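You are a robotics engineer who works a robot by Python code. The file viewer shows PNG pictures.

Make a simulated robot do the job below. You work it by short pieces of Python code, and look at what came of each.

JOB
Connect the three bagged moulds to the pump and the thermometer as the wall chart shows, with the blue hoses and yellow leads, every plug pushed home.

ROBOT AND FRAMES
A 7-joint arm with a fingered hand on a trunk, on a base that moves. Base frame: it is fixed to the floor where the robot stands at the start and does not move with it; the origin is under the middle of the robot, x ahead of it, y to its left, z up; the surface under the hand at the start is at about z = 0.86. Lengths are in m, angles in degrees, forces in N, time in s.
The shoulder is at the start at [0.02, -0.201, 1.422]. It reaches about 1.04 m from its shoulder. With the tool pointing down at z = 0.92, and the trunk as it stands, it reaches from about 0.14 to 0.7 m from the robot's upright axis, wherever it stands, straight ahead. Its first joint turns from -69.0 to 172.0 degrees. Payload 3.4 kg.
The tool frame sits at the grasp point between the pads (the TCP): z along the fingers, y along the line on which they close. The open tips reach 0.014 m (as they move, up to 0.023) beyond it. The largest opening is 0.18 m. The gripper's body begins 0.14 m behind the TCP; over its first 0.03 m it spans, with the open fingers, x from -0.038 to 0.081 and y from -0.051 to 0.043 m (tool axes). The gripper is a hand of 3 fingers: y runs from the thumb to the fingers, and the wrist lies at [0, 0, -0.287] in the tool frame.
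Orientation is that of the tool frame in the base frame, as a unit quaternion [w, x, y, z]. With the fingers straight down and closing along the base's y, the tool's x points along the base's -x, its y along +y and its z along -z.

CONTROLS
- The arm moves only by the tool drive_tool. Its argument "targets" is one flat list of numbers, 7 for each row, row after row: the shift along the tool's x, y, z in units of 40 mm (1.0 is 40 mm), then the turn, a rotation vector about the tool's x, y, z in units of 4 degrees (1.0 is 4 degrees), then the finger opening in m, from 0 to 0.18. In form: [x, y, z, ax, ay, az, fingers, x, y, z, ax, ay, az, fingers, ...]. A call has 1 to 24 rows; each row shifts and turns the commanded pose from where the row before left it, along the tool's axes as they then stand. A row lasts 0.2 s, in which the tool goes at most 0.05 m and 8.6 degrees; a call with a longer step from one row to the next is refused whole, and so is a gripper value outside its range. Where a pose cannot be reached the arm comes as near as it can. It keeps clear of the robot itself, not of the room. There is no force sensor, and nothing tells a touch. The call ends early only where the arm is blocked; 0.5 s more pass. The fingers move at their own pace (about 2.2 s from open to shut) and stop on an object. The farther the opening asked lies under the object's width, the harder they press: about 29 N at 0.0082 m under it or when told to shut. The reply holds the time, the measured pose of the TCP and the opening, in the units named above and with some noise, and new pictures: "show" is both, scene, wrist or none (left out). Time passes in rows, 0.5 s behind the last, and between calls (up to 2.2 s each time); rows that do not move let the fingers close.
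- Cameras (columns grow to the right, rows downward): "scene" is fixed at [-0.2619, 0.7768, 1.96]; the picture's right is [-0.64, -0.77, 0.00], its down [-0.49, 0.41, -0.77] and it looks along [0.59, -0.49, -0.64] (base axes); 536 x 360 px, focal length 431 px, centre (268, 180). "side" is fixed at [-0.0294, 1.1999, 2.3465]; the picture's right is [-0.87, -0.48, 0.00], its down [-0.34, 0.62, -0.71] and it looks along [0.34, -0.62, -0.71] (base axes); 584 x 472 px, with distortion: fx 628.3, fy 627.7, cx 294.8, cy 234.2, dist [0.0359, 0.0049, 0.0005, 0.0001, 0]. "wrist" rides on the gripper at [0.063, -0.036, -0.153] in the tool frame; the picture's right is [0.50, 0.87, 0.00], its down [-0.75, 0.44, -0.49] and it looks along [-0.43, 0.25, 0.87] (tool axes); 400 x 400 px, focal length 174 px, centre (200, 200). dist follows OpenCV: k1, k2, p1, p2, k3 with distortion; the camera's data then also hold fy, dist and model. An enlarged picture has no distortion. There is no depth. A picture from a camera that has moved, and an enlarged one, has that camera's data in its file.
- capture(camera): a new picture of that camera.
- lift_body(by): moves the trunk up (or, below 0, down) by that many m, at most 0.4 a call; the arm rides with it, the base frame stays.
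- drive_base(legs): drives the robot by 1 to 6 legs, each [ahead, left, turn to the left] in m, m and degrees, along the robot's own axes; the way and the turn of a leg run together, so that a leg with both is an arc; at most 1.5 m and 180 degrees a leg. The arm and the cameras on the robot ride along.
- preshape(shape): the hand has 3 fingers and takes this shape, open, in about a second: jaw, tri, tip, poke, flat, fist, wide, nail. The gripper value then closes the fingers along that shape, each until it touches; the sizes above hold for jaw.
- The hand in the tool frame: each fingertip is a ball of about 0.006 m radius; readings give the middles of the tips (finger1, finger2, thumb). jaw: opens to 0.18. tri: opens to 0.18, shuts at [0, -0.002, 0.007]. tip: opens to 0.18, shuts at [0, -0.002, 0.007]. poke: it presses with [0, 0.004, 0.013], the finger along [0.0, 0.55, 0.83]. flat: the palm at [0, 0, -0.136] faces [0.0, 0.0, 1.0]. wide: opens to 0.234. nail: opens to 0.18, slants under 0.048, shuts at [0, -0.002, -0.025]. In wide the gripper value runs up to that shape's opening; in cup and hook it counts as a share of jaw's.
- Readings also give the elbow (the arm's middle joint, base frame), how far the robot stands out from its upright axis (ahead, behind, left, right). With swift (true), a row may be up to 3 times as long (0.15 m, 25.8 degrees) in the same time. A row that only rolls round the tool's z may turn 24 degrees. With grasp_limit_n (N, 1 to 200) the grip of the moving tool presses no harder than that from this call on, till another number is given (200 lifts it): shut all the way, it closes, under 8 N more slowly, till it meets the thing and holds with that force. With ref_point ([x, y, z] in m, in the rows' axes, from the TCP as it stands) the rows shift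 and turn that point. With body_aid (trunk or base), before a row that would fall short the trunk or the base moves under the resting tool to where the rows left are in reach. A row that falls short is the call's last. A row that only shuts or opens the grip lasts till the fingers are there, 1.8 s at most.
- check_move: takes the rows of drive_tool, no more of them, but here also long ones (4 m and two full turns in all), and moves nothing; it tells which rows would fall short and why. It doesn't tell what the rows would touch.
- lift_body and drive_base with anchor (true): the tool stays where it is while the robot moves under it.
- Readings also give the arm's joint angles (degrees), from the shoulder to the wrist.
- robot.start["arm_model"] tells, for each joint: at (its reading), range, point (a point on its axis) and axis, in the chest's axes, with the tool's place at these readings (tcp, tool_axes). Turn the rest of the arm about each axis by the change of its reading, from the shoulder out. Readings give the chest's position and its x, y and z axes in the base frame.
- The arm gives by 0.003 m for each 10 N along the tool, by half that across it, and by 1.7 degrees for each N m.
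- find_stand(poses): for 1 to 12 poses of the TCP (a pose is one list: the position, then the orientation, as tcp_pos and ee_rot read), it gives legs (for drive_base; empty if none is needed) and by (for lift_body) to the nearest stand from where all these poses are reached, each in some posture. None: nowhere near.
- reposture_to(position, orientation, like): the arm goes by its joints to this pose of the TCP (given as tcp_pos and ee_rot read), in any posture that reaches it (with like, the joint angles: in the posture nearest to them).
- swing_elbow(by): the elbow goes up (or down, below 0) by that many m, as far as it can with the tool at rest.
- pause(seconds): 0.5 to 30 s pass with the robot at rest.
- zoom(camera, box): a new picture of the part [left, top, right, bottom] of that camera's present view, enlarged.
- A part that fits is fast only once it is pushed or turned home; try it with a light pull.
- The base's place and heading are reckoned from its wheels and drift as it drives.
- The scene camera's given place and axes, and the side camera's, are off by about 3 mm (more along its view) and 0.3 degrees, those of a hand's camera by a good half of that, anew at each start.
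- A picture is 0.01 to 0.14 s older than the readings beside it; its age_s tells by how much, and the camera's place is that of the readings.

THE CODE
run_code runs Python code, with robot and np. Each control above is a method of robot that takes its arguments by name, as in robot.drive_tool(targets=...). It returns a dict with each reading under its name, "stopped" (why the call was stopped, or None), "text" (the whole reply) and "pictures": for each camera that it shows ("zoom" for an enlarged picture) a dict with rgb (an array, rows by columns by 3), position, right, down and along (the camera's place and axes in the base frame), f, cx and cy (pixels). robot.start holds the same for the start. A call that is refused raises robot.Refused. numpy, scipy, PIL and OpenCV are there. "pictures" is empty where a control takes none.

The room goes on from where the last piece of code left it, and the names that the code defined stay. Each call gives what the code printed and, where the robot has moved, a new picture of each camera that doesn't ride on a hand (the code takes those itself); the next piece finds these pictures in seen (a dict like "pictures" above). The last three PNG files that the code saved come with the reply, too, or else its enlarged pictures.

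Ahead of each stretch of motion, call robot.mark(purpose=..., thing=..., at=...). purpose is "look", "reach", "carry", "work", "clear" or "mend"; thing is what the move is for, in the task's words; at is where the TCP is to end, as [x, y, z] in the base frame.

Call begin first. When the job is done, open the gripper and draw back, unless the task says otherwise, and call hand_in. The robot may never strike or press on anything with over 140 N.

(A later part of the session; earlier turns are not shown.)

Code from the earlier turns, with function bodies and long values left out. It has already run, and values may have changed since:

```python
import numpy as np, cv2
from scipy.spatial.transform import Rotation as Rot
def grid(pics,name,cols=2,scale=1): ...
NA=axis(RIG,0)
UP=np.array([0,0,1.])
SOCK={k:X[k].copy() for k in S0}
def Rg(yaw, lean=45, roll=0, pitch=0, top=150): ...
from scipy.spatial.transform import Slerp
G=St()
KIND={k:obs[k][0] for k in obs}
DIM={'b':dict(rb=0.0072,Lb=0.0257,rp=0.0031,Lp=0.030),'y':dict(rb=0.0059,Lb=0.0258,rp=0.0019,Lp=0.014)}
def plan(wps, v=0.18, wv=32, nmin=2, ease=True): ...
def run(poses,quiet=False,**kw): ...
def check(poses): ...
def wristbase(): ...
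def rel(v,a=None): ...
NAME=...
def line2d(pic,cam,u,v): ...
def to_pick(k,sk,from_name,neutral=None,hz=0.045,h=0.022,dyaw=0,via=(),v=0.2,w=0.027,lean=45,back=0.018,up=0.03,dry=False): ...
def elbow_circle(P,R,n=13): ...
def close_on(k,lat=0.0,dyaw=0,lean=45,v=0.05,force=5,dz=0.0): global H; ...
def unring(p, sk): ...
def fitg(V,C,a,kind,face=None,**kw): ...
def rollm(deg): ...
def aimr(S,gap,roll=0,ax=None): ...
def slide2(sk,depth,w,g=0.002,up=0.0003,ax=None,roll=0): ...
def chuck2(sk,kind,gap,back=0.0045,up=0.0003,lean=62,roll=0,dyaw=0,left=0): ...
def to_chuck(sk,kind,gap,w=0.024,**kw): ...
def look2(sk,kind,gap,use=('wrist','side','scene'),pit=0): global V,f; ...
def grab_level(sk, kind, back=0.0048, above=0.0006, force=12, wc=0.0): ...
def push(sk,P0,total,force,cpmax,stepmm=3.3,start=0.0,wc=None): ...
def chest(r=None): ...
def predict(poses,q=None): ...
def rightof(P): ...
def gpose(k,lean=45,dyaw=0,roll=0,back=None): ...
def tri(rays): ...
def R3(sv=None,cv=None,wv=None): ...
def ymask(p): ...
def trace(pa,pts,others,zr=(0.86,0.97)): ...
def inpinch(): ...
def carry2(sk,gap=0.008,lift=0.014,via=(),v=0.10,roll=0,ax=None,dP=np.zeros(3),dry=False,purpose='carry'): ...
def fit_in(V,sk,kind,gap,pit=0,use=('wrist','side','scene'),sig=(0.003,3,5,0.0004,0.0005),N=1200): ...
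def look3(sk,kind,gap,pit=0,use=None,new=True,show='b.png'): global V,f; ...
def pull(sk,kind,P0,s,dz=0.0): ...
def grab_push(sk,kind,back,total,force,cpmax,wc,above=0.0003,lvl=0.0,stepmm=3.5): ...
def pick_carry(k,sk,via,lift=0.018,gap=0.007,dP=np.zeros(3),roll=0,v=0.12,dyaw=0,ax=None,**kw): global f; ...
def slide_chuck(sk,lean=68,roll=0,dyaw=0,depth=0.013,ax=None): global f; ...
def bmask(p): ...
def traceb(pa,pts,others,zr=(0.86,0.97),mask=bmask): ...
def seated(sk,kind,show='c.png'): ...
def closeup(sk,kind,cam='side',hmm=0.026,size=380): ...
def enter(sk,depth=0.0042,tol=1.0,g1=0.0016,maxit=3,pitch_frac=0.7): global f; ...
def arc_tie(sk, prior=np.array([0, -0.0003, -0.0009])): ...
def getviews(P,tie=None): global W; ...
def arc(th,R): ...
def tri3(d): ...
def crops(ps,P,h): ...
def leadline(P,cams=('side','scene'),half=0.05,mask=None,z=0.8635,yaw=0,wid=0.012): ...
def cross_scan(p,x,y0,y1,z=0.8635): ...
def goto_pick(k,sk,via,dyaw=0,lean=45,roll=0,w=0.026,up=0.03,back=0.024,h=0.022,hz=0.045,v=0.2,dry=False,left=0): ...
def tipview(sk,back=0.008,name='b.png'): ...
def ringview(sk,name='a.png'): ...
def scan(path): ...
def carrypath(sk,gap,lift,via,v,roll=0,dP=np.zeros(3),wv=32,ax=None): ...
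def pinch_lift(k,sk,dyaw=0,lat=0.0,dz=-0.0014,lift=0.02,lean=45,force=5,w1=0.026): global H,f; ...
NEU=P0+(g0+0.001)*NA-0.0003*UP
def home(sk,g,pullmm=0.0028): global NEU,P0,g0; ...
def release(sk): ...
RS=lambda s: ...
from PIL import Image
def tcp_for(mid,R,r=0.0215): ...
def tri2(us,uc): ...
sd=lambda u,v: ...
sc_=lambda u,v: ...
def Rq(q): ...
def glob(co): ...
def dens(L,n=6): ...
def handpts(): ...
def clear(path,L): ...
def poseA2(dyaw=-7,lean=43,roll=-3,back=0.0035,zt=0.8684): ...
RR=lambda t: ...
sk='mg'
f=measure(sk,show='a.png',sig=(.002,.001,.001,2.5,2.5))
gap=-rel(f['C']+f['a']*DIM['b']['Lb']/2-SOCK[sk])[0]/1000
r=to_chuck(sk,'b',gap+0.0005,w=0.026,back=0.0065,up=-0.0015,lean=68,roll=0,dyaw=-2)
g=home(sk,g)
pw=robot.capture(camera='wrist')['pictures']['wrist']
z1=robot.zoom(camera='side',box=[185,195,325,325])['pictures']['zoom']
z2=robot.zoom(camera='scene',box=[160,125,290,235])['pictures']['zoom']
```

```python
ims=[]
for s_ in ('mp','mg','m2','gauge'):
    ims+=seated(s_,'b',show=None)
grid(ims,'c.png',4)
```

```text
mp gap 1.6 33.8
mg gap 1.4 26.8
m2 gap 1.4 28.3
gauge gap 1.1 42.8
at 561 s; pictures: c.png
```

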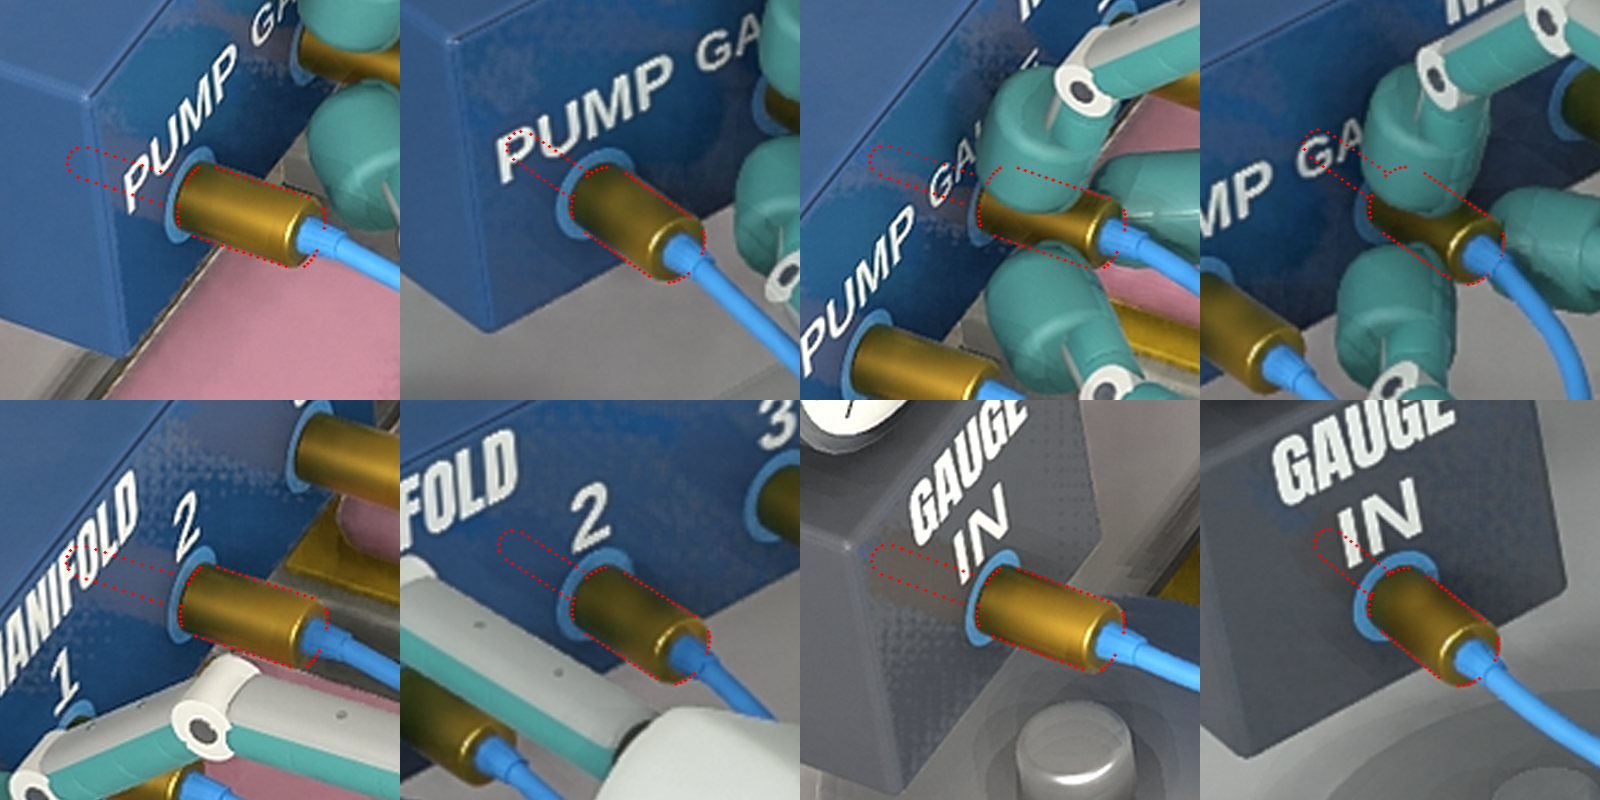

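```python
Rend=Rg(np.radians(5),48,0); Pend=np.array([0.50,0.27,1.13])
Rs=Slerp([0,1],Rot.from_matrix([G.cR,Rend]))
keep=(G.cp.copy(),G.cw); G.cp=np.array(NEU); G.cw=0.026
wps=[(NEU+0.04*UP-0.012*NA,RR(0.1),0.026),(np.array([0.72,0.13,1.14]),RR(0.35),0.03),(Pend,Rend,0.09)]
path=plan(wps,v=0.17); G.cp,G.cw=keep
print(scan(path)); check(path)
```

```text
(0.309238, 0.21562, array([  16.2,    5.7,  -45.5,  130.1,  -20.6, -103.8,  -20. ]), array([0.142, 0.054, 1.058]), array([ 24.1,  19.1,  45.5, 130.1,  20.6, 103.8,  24.3]))
13 rows; every row is in reach
fingertips at the last pose, as now bent (base frame): [[0.5, 0.28, 1.119], [0.51, 0.272, 1.132], [0.5, 0.261, 1.12]]
at 561 s; pictures: scene, side
```

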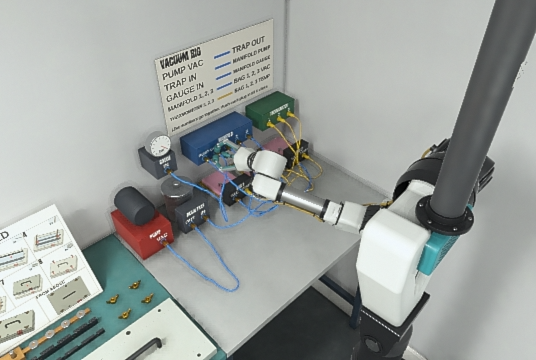

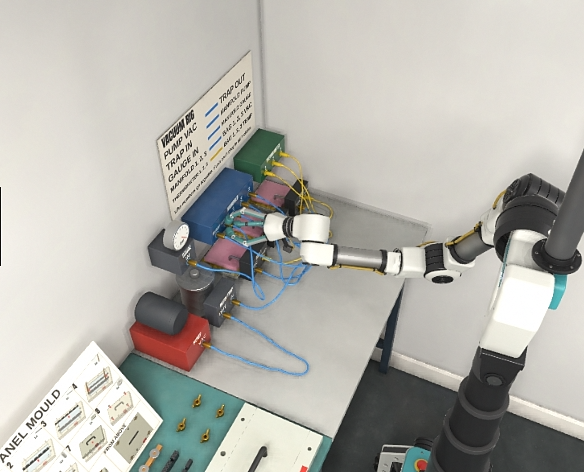

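```python
release('mg')
Rend=Rg(np.radians(5),54,0); Pend=np.array([0.50,0.28,1.09])
Rs=Slerp([0,1],Rot.from_matrix([G.cR,Rend]))
wps=[(G.cp+0.04*UP-0.012*NA,RR(0.2),0.026),(np.array([0.72,0.13,1.135]),RR(0.5),0.03),(Pend,Rend,0.10)]
path=plan(wps,v=0.17)
robot.mark(purpose='clear',thing=NAME['mg'],at=[float(x) for x in Pend])
r=run(path)
order=['pump','tout','tin','gauge','mp','mg','m1','m2','m3','v1','v2','v3','y1','y2','y3','t1','t2','t3']
grid([closeup(s_,KIND[s_],'side',size=300) for s_ in order],'a.png',6)
grid([closeup(s_,KIND[s_],'scene',size=300) for s_ in order],'b.png',6)
for s_ in order: seated(s_,KIND[s_],show=None)
```

```text
t 565.3 tcp [0.4984 0.2801 1.0867] lag mm (axis,left,up) [-1.6  0.2 -3.3] rot [-0.23 -0.32 -0.33] w 0.099
   tips r [55.5 56.  55.9] z [8.7 6.8 6.8] q [7.0, 6.5, -47.6, 125.2, -31.6, -88.2, -16.6] elbow [0.08, 0.0385, 1.0429]
pump gap 0.8 41.5
tout gap 1.0 43.0
tin gap 1.1 41.6
gauge gap 1.5 42.8
mp gap 1.7 33.3
mg gap 1.6 29.8
m1 gap 1.9 30.6
m2 gap 2.1 29.4
m3 gap 1.7 30.5
v1 gap 1.0 38.3
v2 gap 1.3 24.1
v3 gap 0.8 32.5
y1 gap 1.1 22.6
y2 gap 1.1 22.9
y3 gap 2.3 27.4
t1 gap 1.3 32.6
t2 gap 1.2 30.8
t3 gap 1.1 31.6
at 565 s; pictures: scene, side, a.png, b.png
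```

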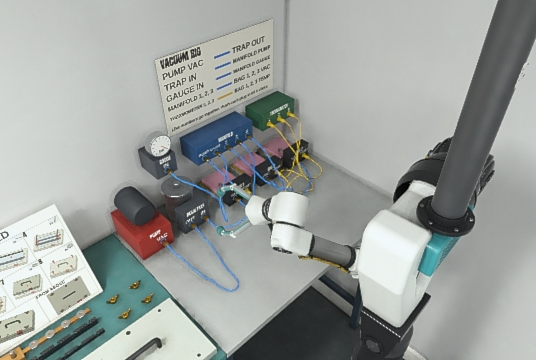

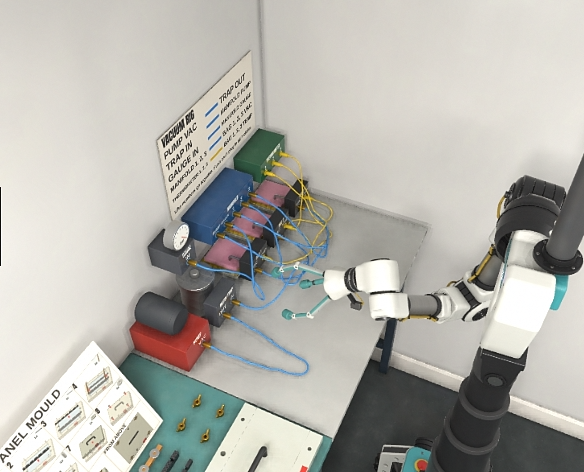

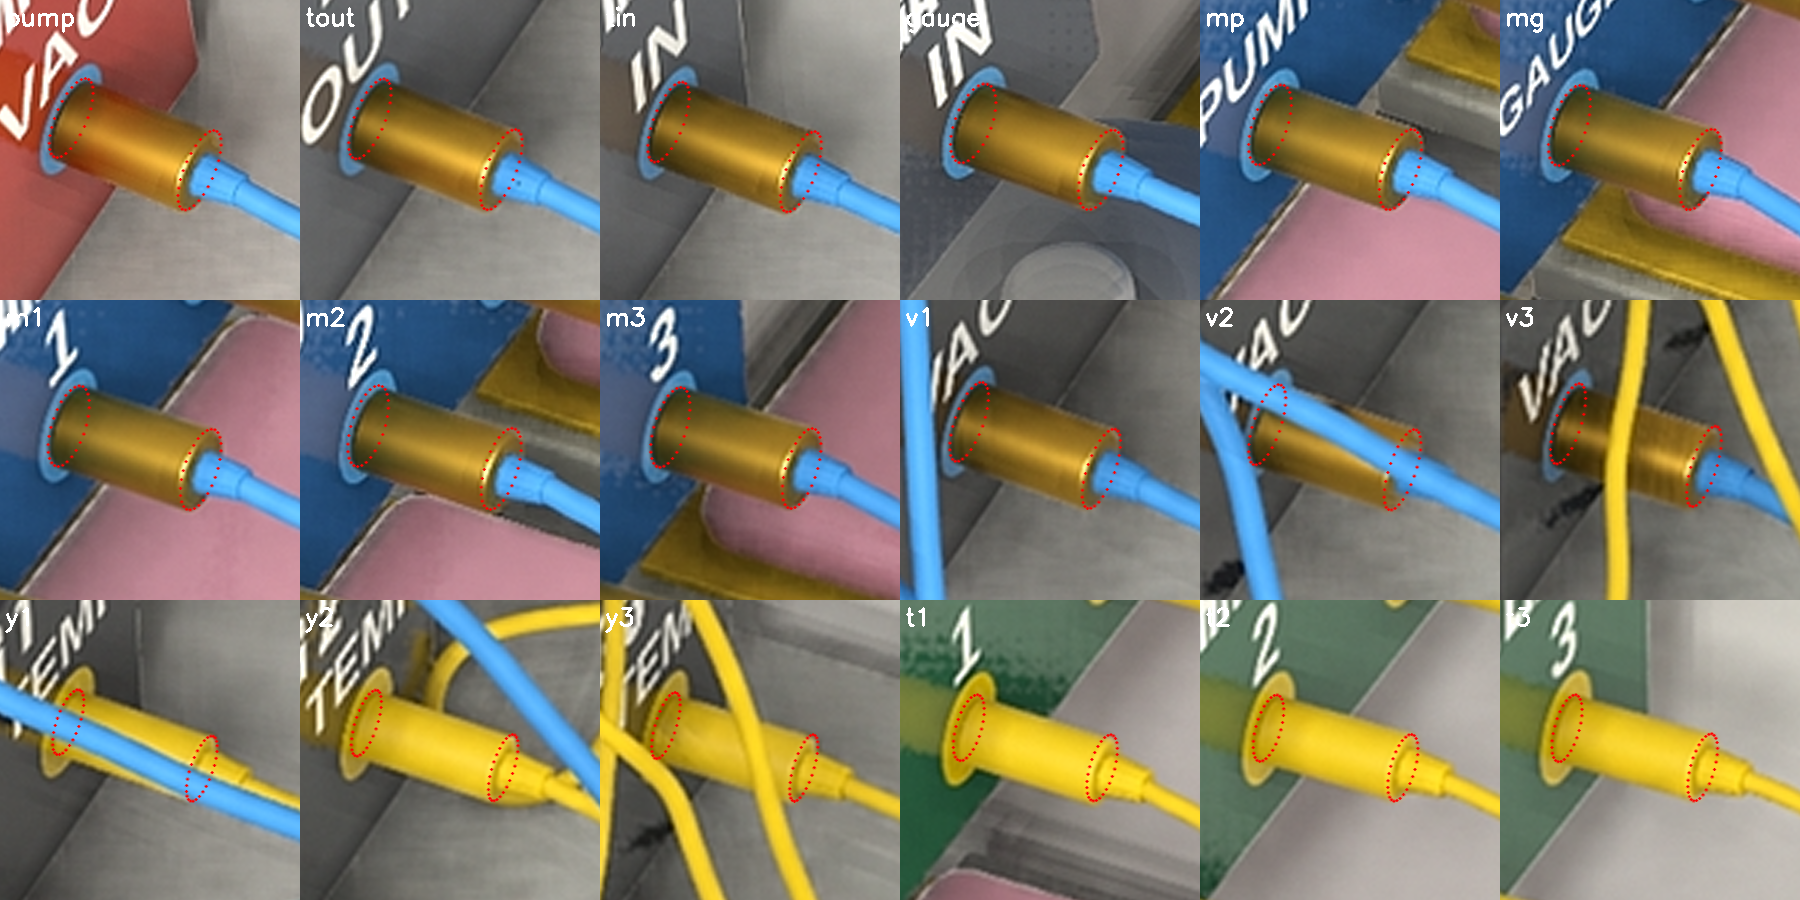

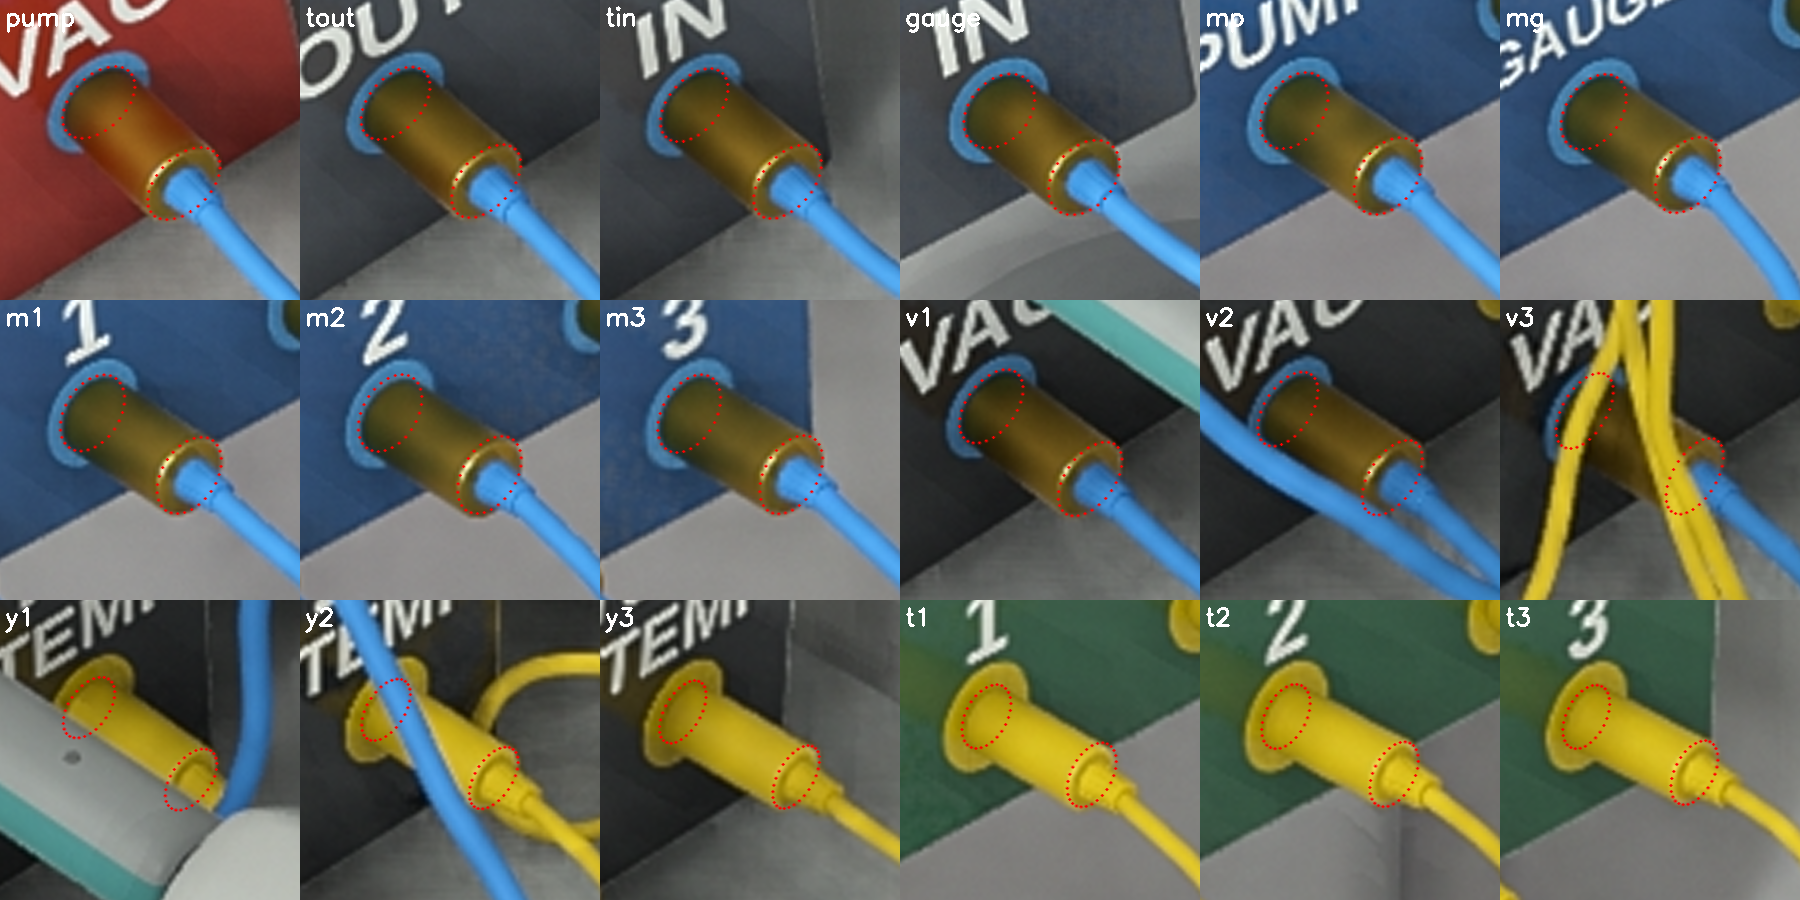

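```python
zc=robot.zoom(camera='scene',box=[145,12,285,145])['pictures']['zoom']
Image.fromarray(cv2.resize(zc['rgb'],None,fx=2,fy=2,interpolation=cv2.INTER_CUBIC)).save('a.png')
z1=robot.zoom(camera='side',box=[180,135,345,330])['pictures']['zoom']
z2=robot.zoom(camera='scene',box=[185,100,335,235])['pictures']['zoom']
grid([cv2.resize(z_['rgb'],(int(800*z_['rgb'].shape[1]/z_['rgb'].shape[0]),800),interpolation=cv2.INTER_CUBIC) for z_ in (z1,z2)],'b.png',2)
s0=robot.start['pictures']; now=robot.capture(camera='side')['pictures']['side']['rgb']
key='side' if 'side' in s0 else None
if key: grid([cv2.resize(x_[30:472,0:450],None,fx=1.8,fy=1.8,interpolation=cv2.INTER_CUBIC) for x_ in (s0['side']['rgb'],now)],'c.png',2)
else:
    now=robot.capture(camera='scene')['pictures']['scene']['rgb']; grid([cv2.resize(x_[:,0:400],None,fx=2,fy=2) for x_ in (s0['scene']['rgb'],now)],'c.png',2)
```

```text
at 565 s; pictures: a.png, c.png
```

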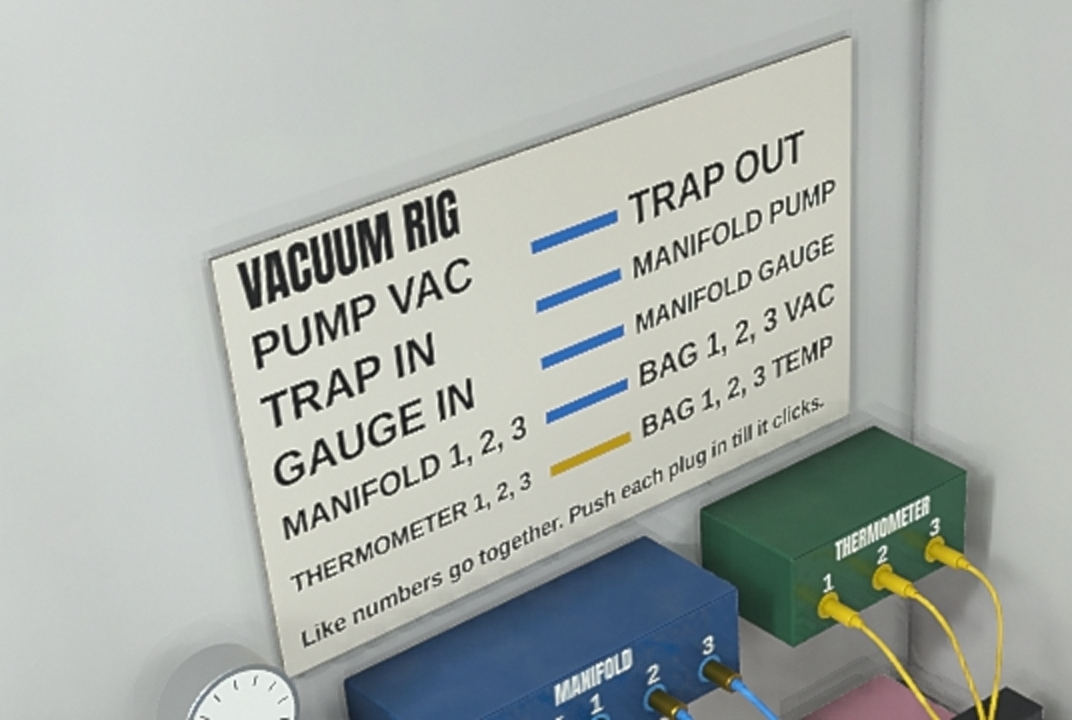

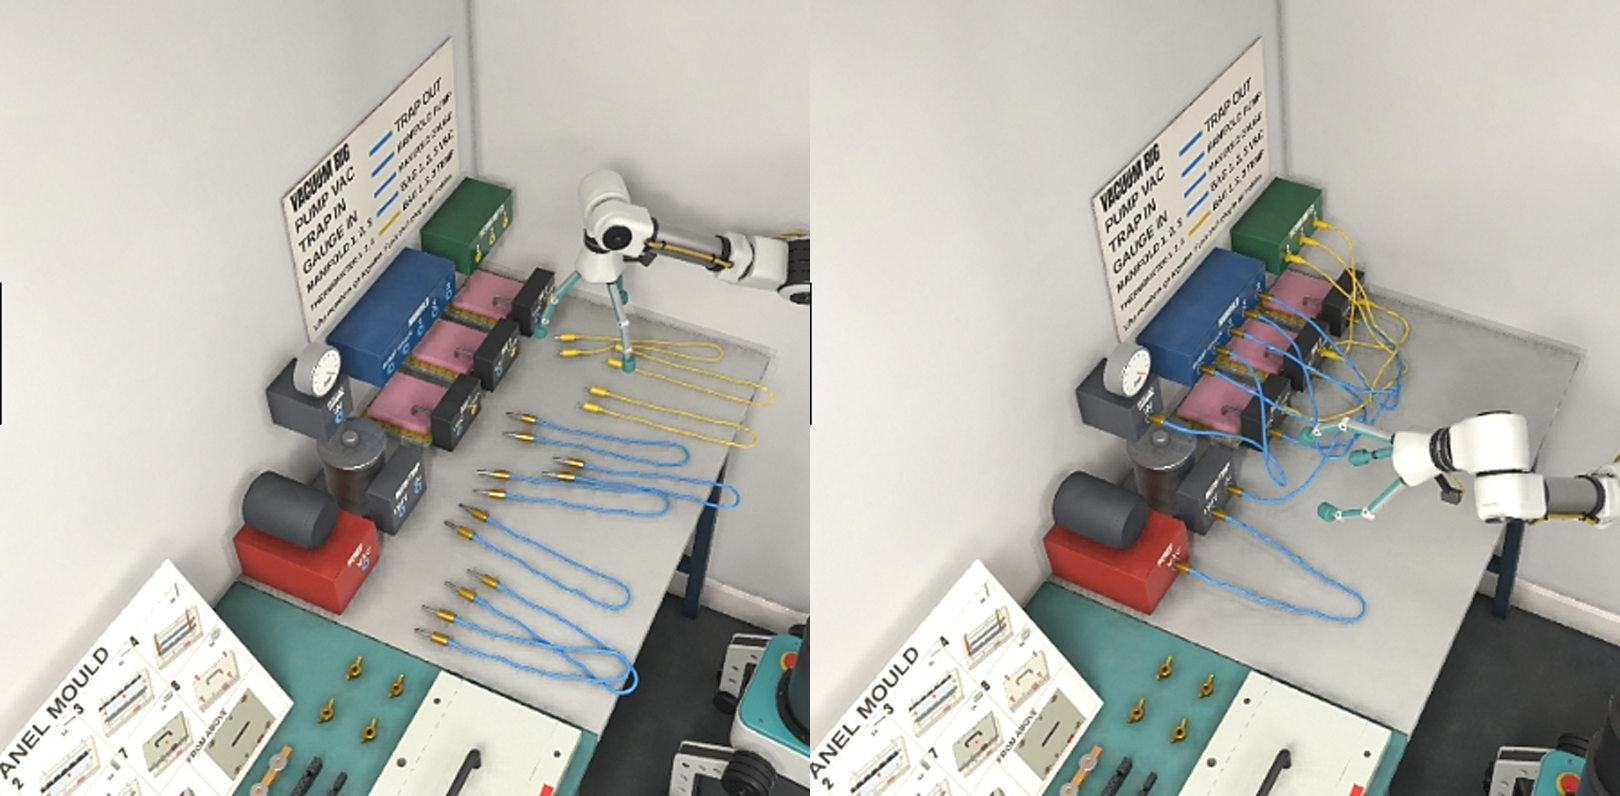

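```python
z1=robot.zoom(camera='side',box=[205,140,345,310])['pictures']['zoom']
z2=robot.zoom(camera='scene',box=[200,105,335,225])['pictures']['zoom']
Image.fromarray(cv2.resize(z1['rgb'],None,fx=2,fy=2,interpolation=cv2.INTER_CUBIC)).save('r1.png')
Image.fromarray(cv2.resize(z2['rgb'],None,fx=2.4,fy=2.4,interpolation=cv2.INTER_CUBIC)).save('r2.png')
pw=robot.capture(camera='wrist')['pictures']['wrist']
Image.fromarray(pw['rgb']).rotate(180).resize((900,900),Image.LANCZOS).save('r3.png')
```

```text
at 565 s; pictures: r1.png, r2.png, r3.png
```

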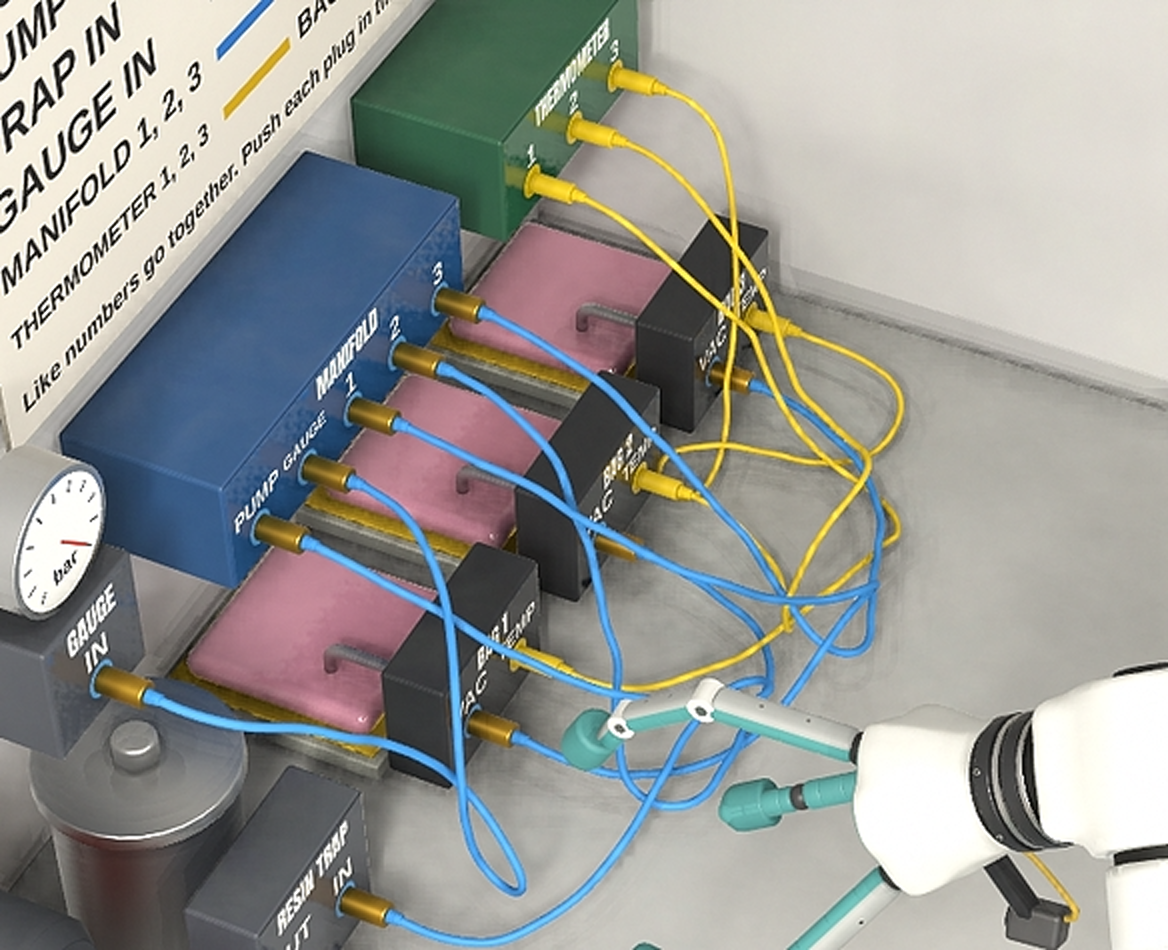

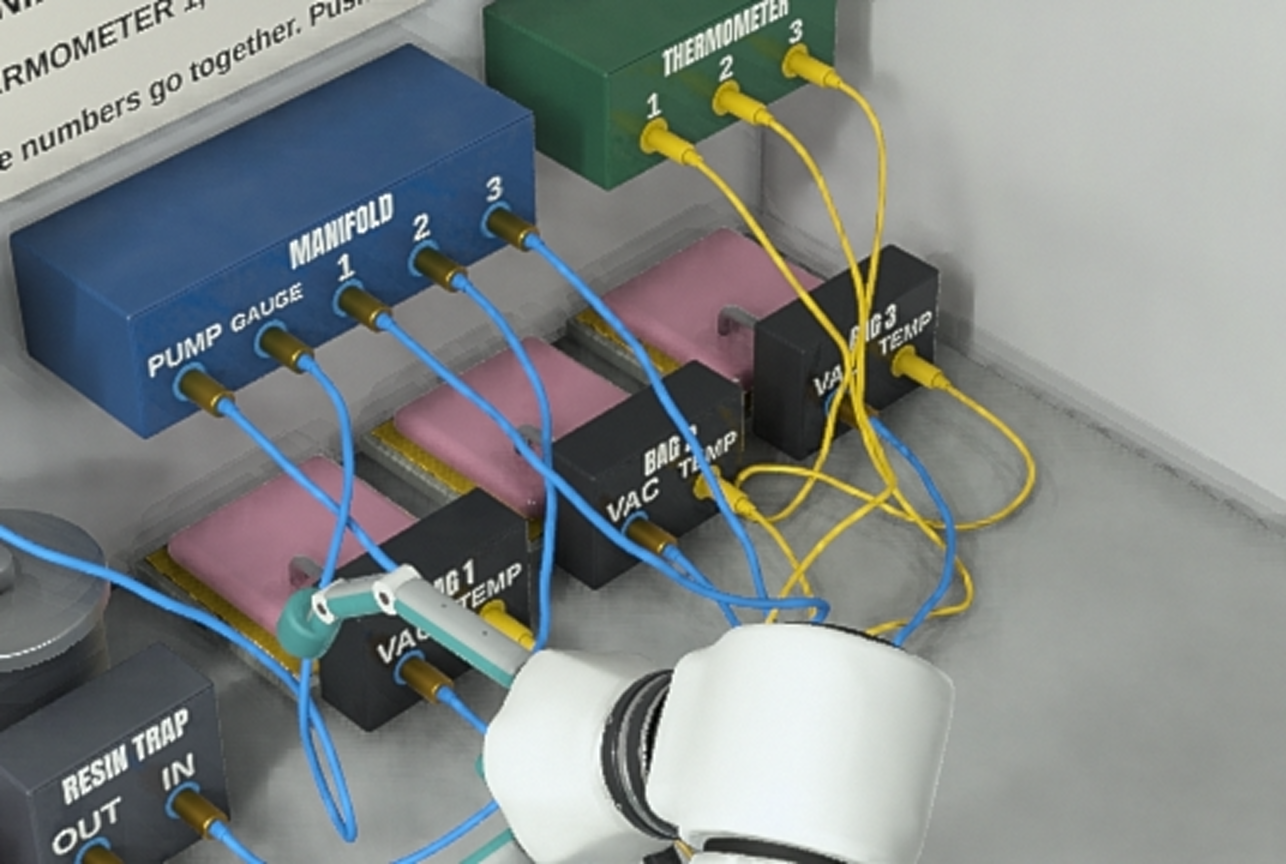

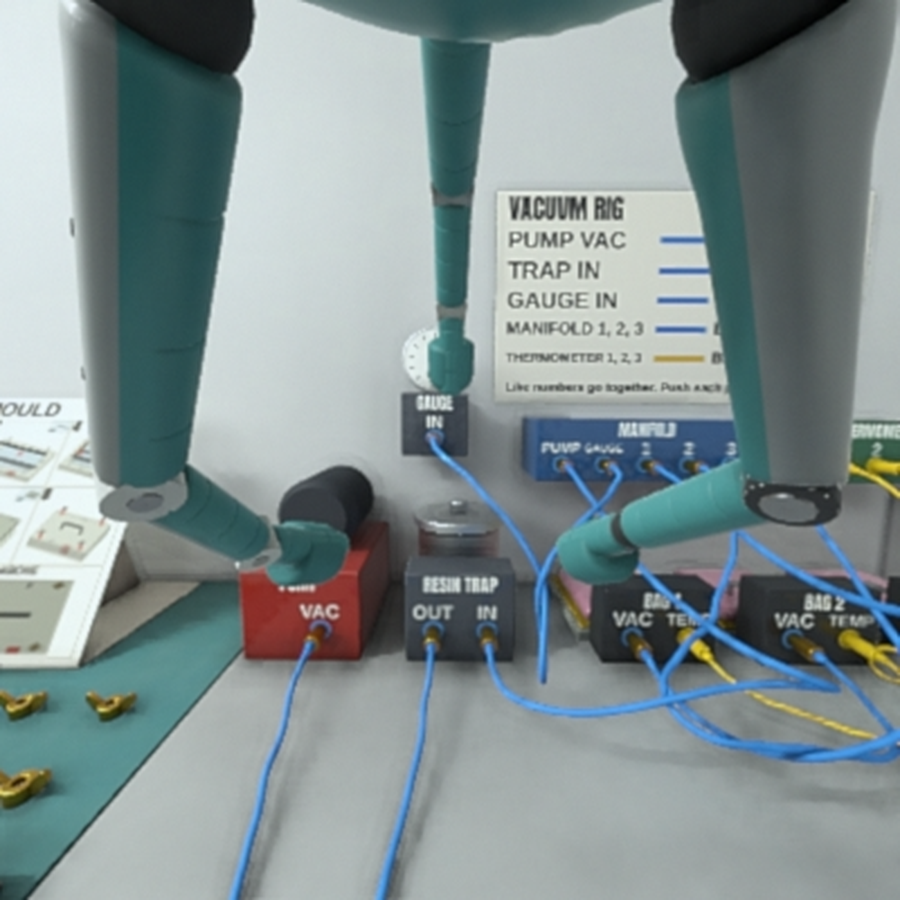

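Request:
hand_in()

```text
Handed in.
```

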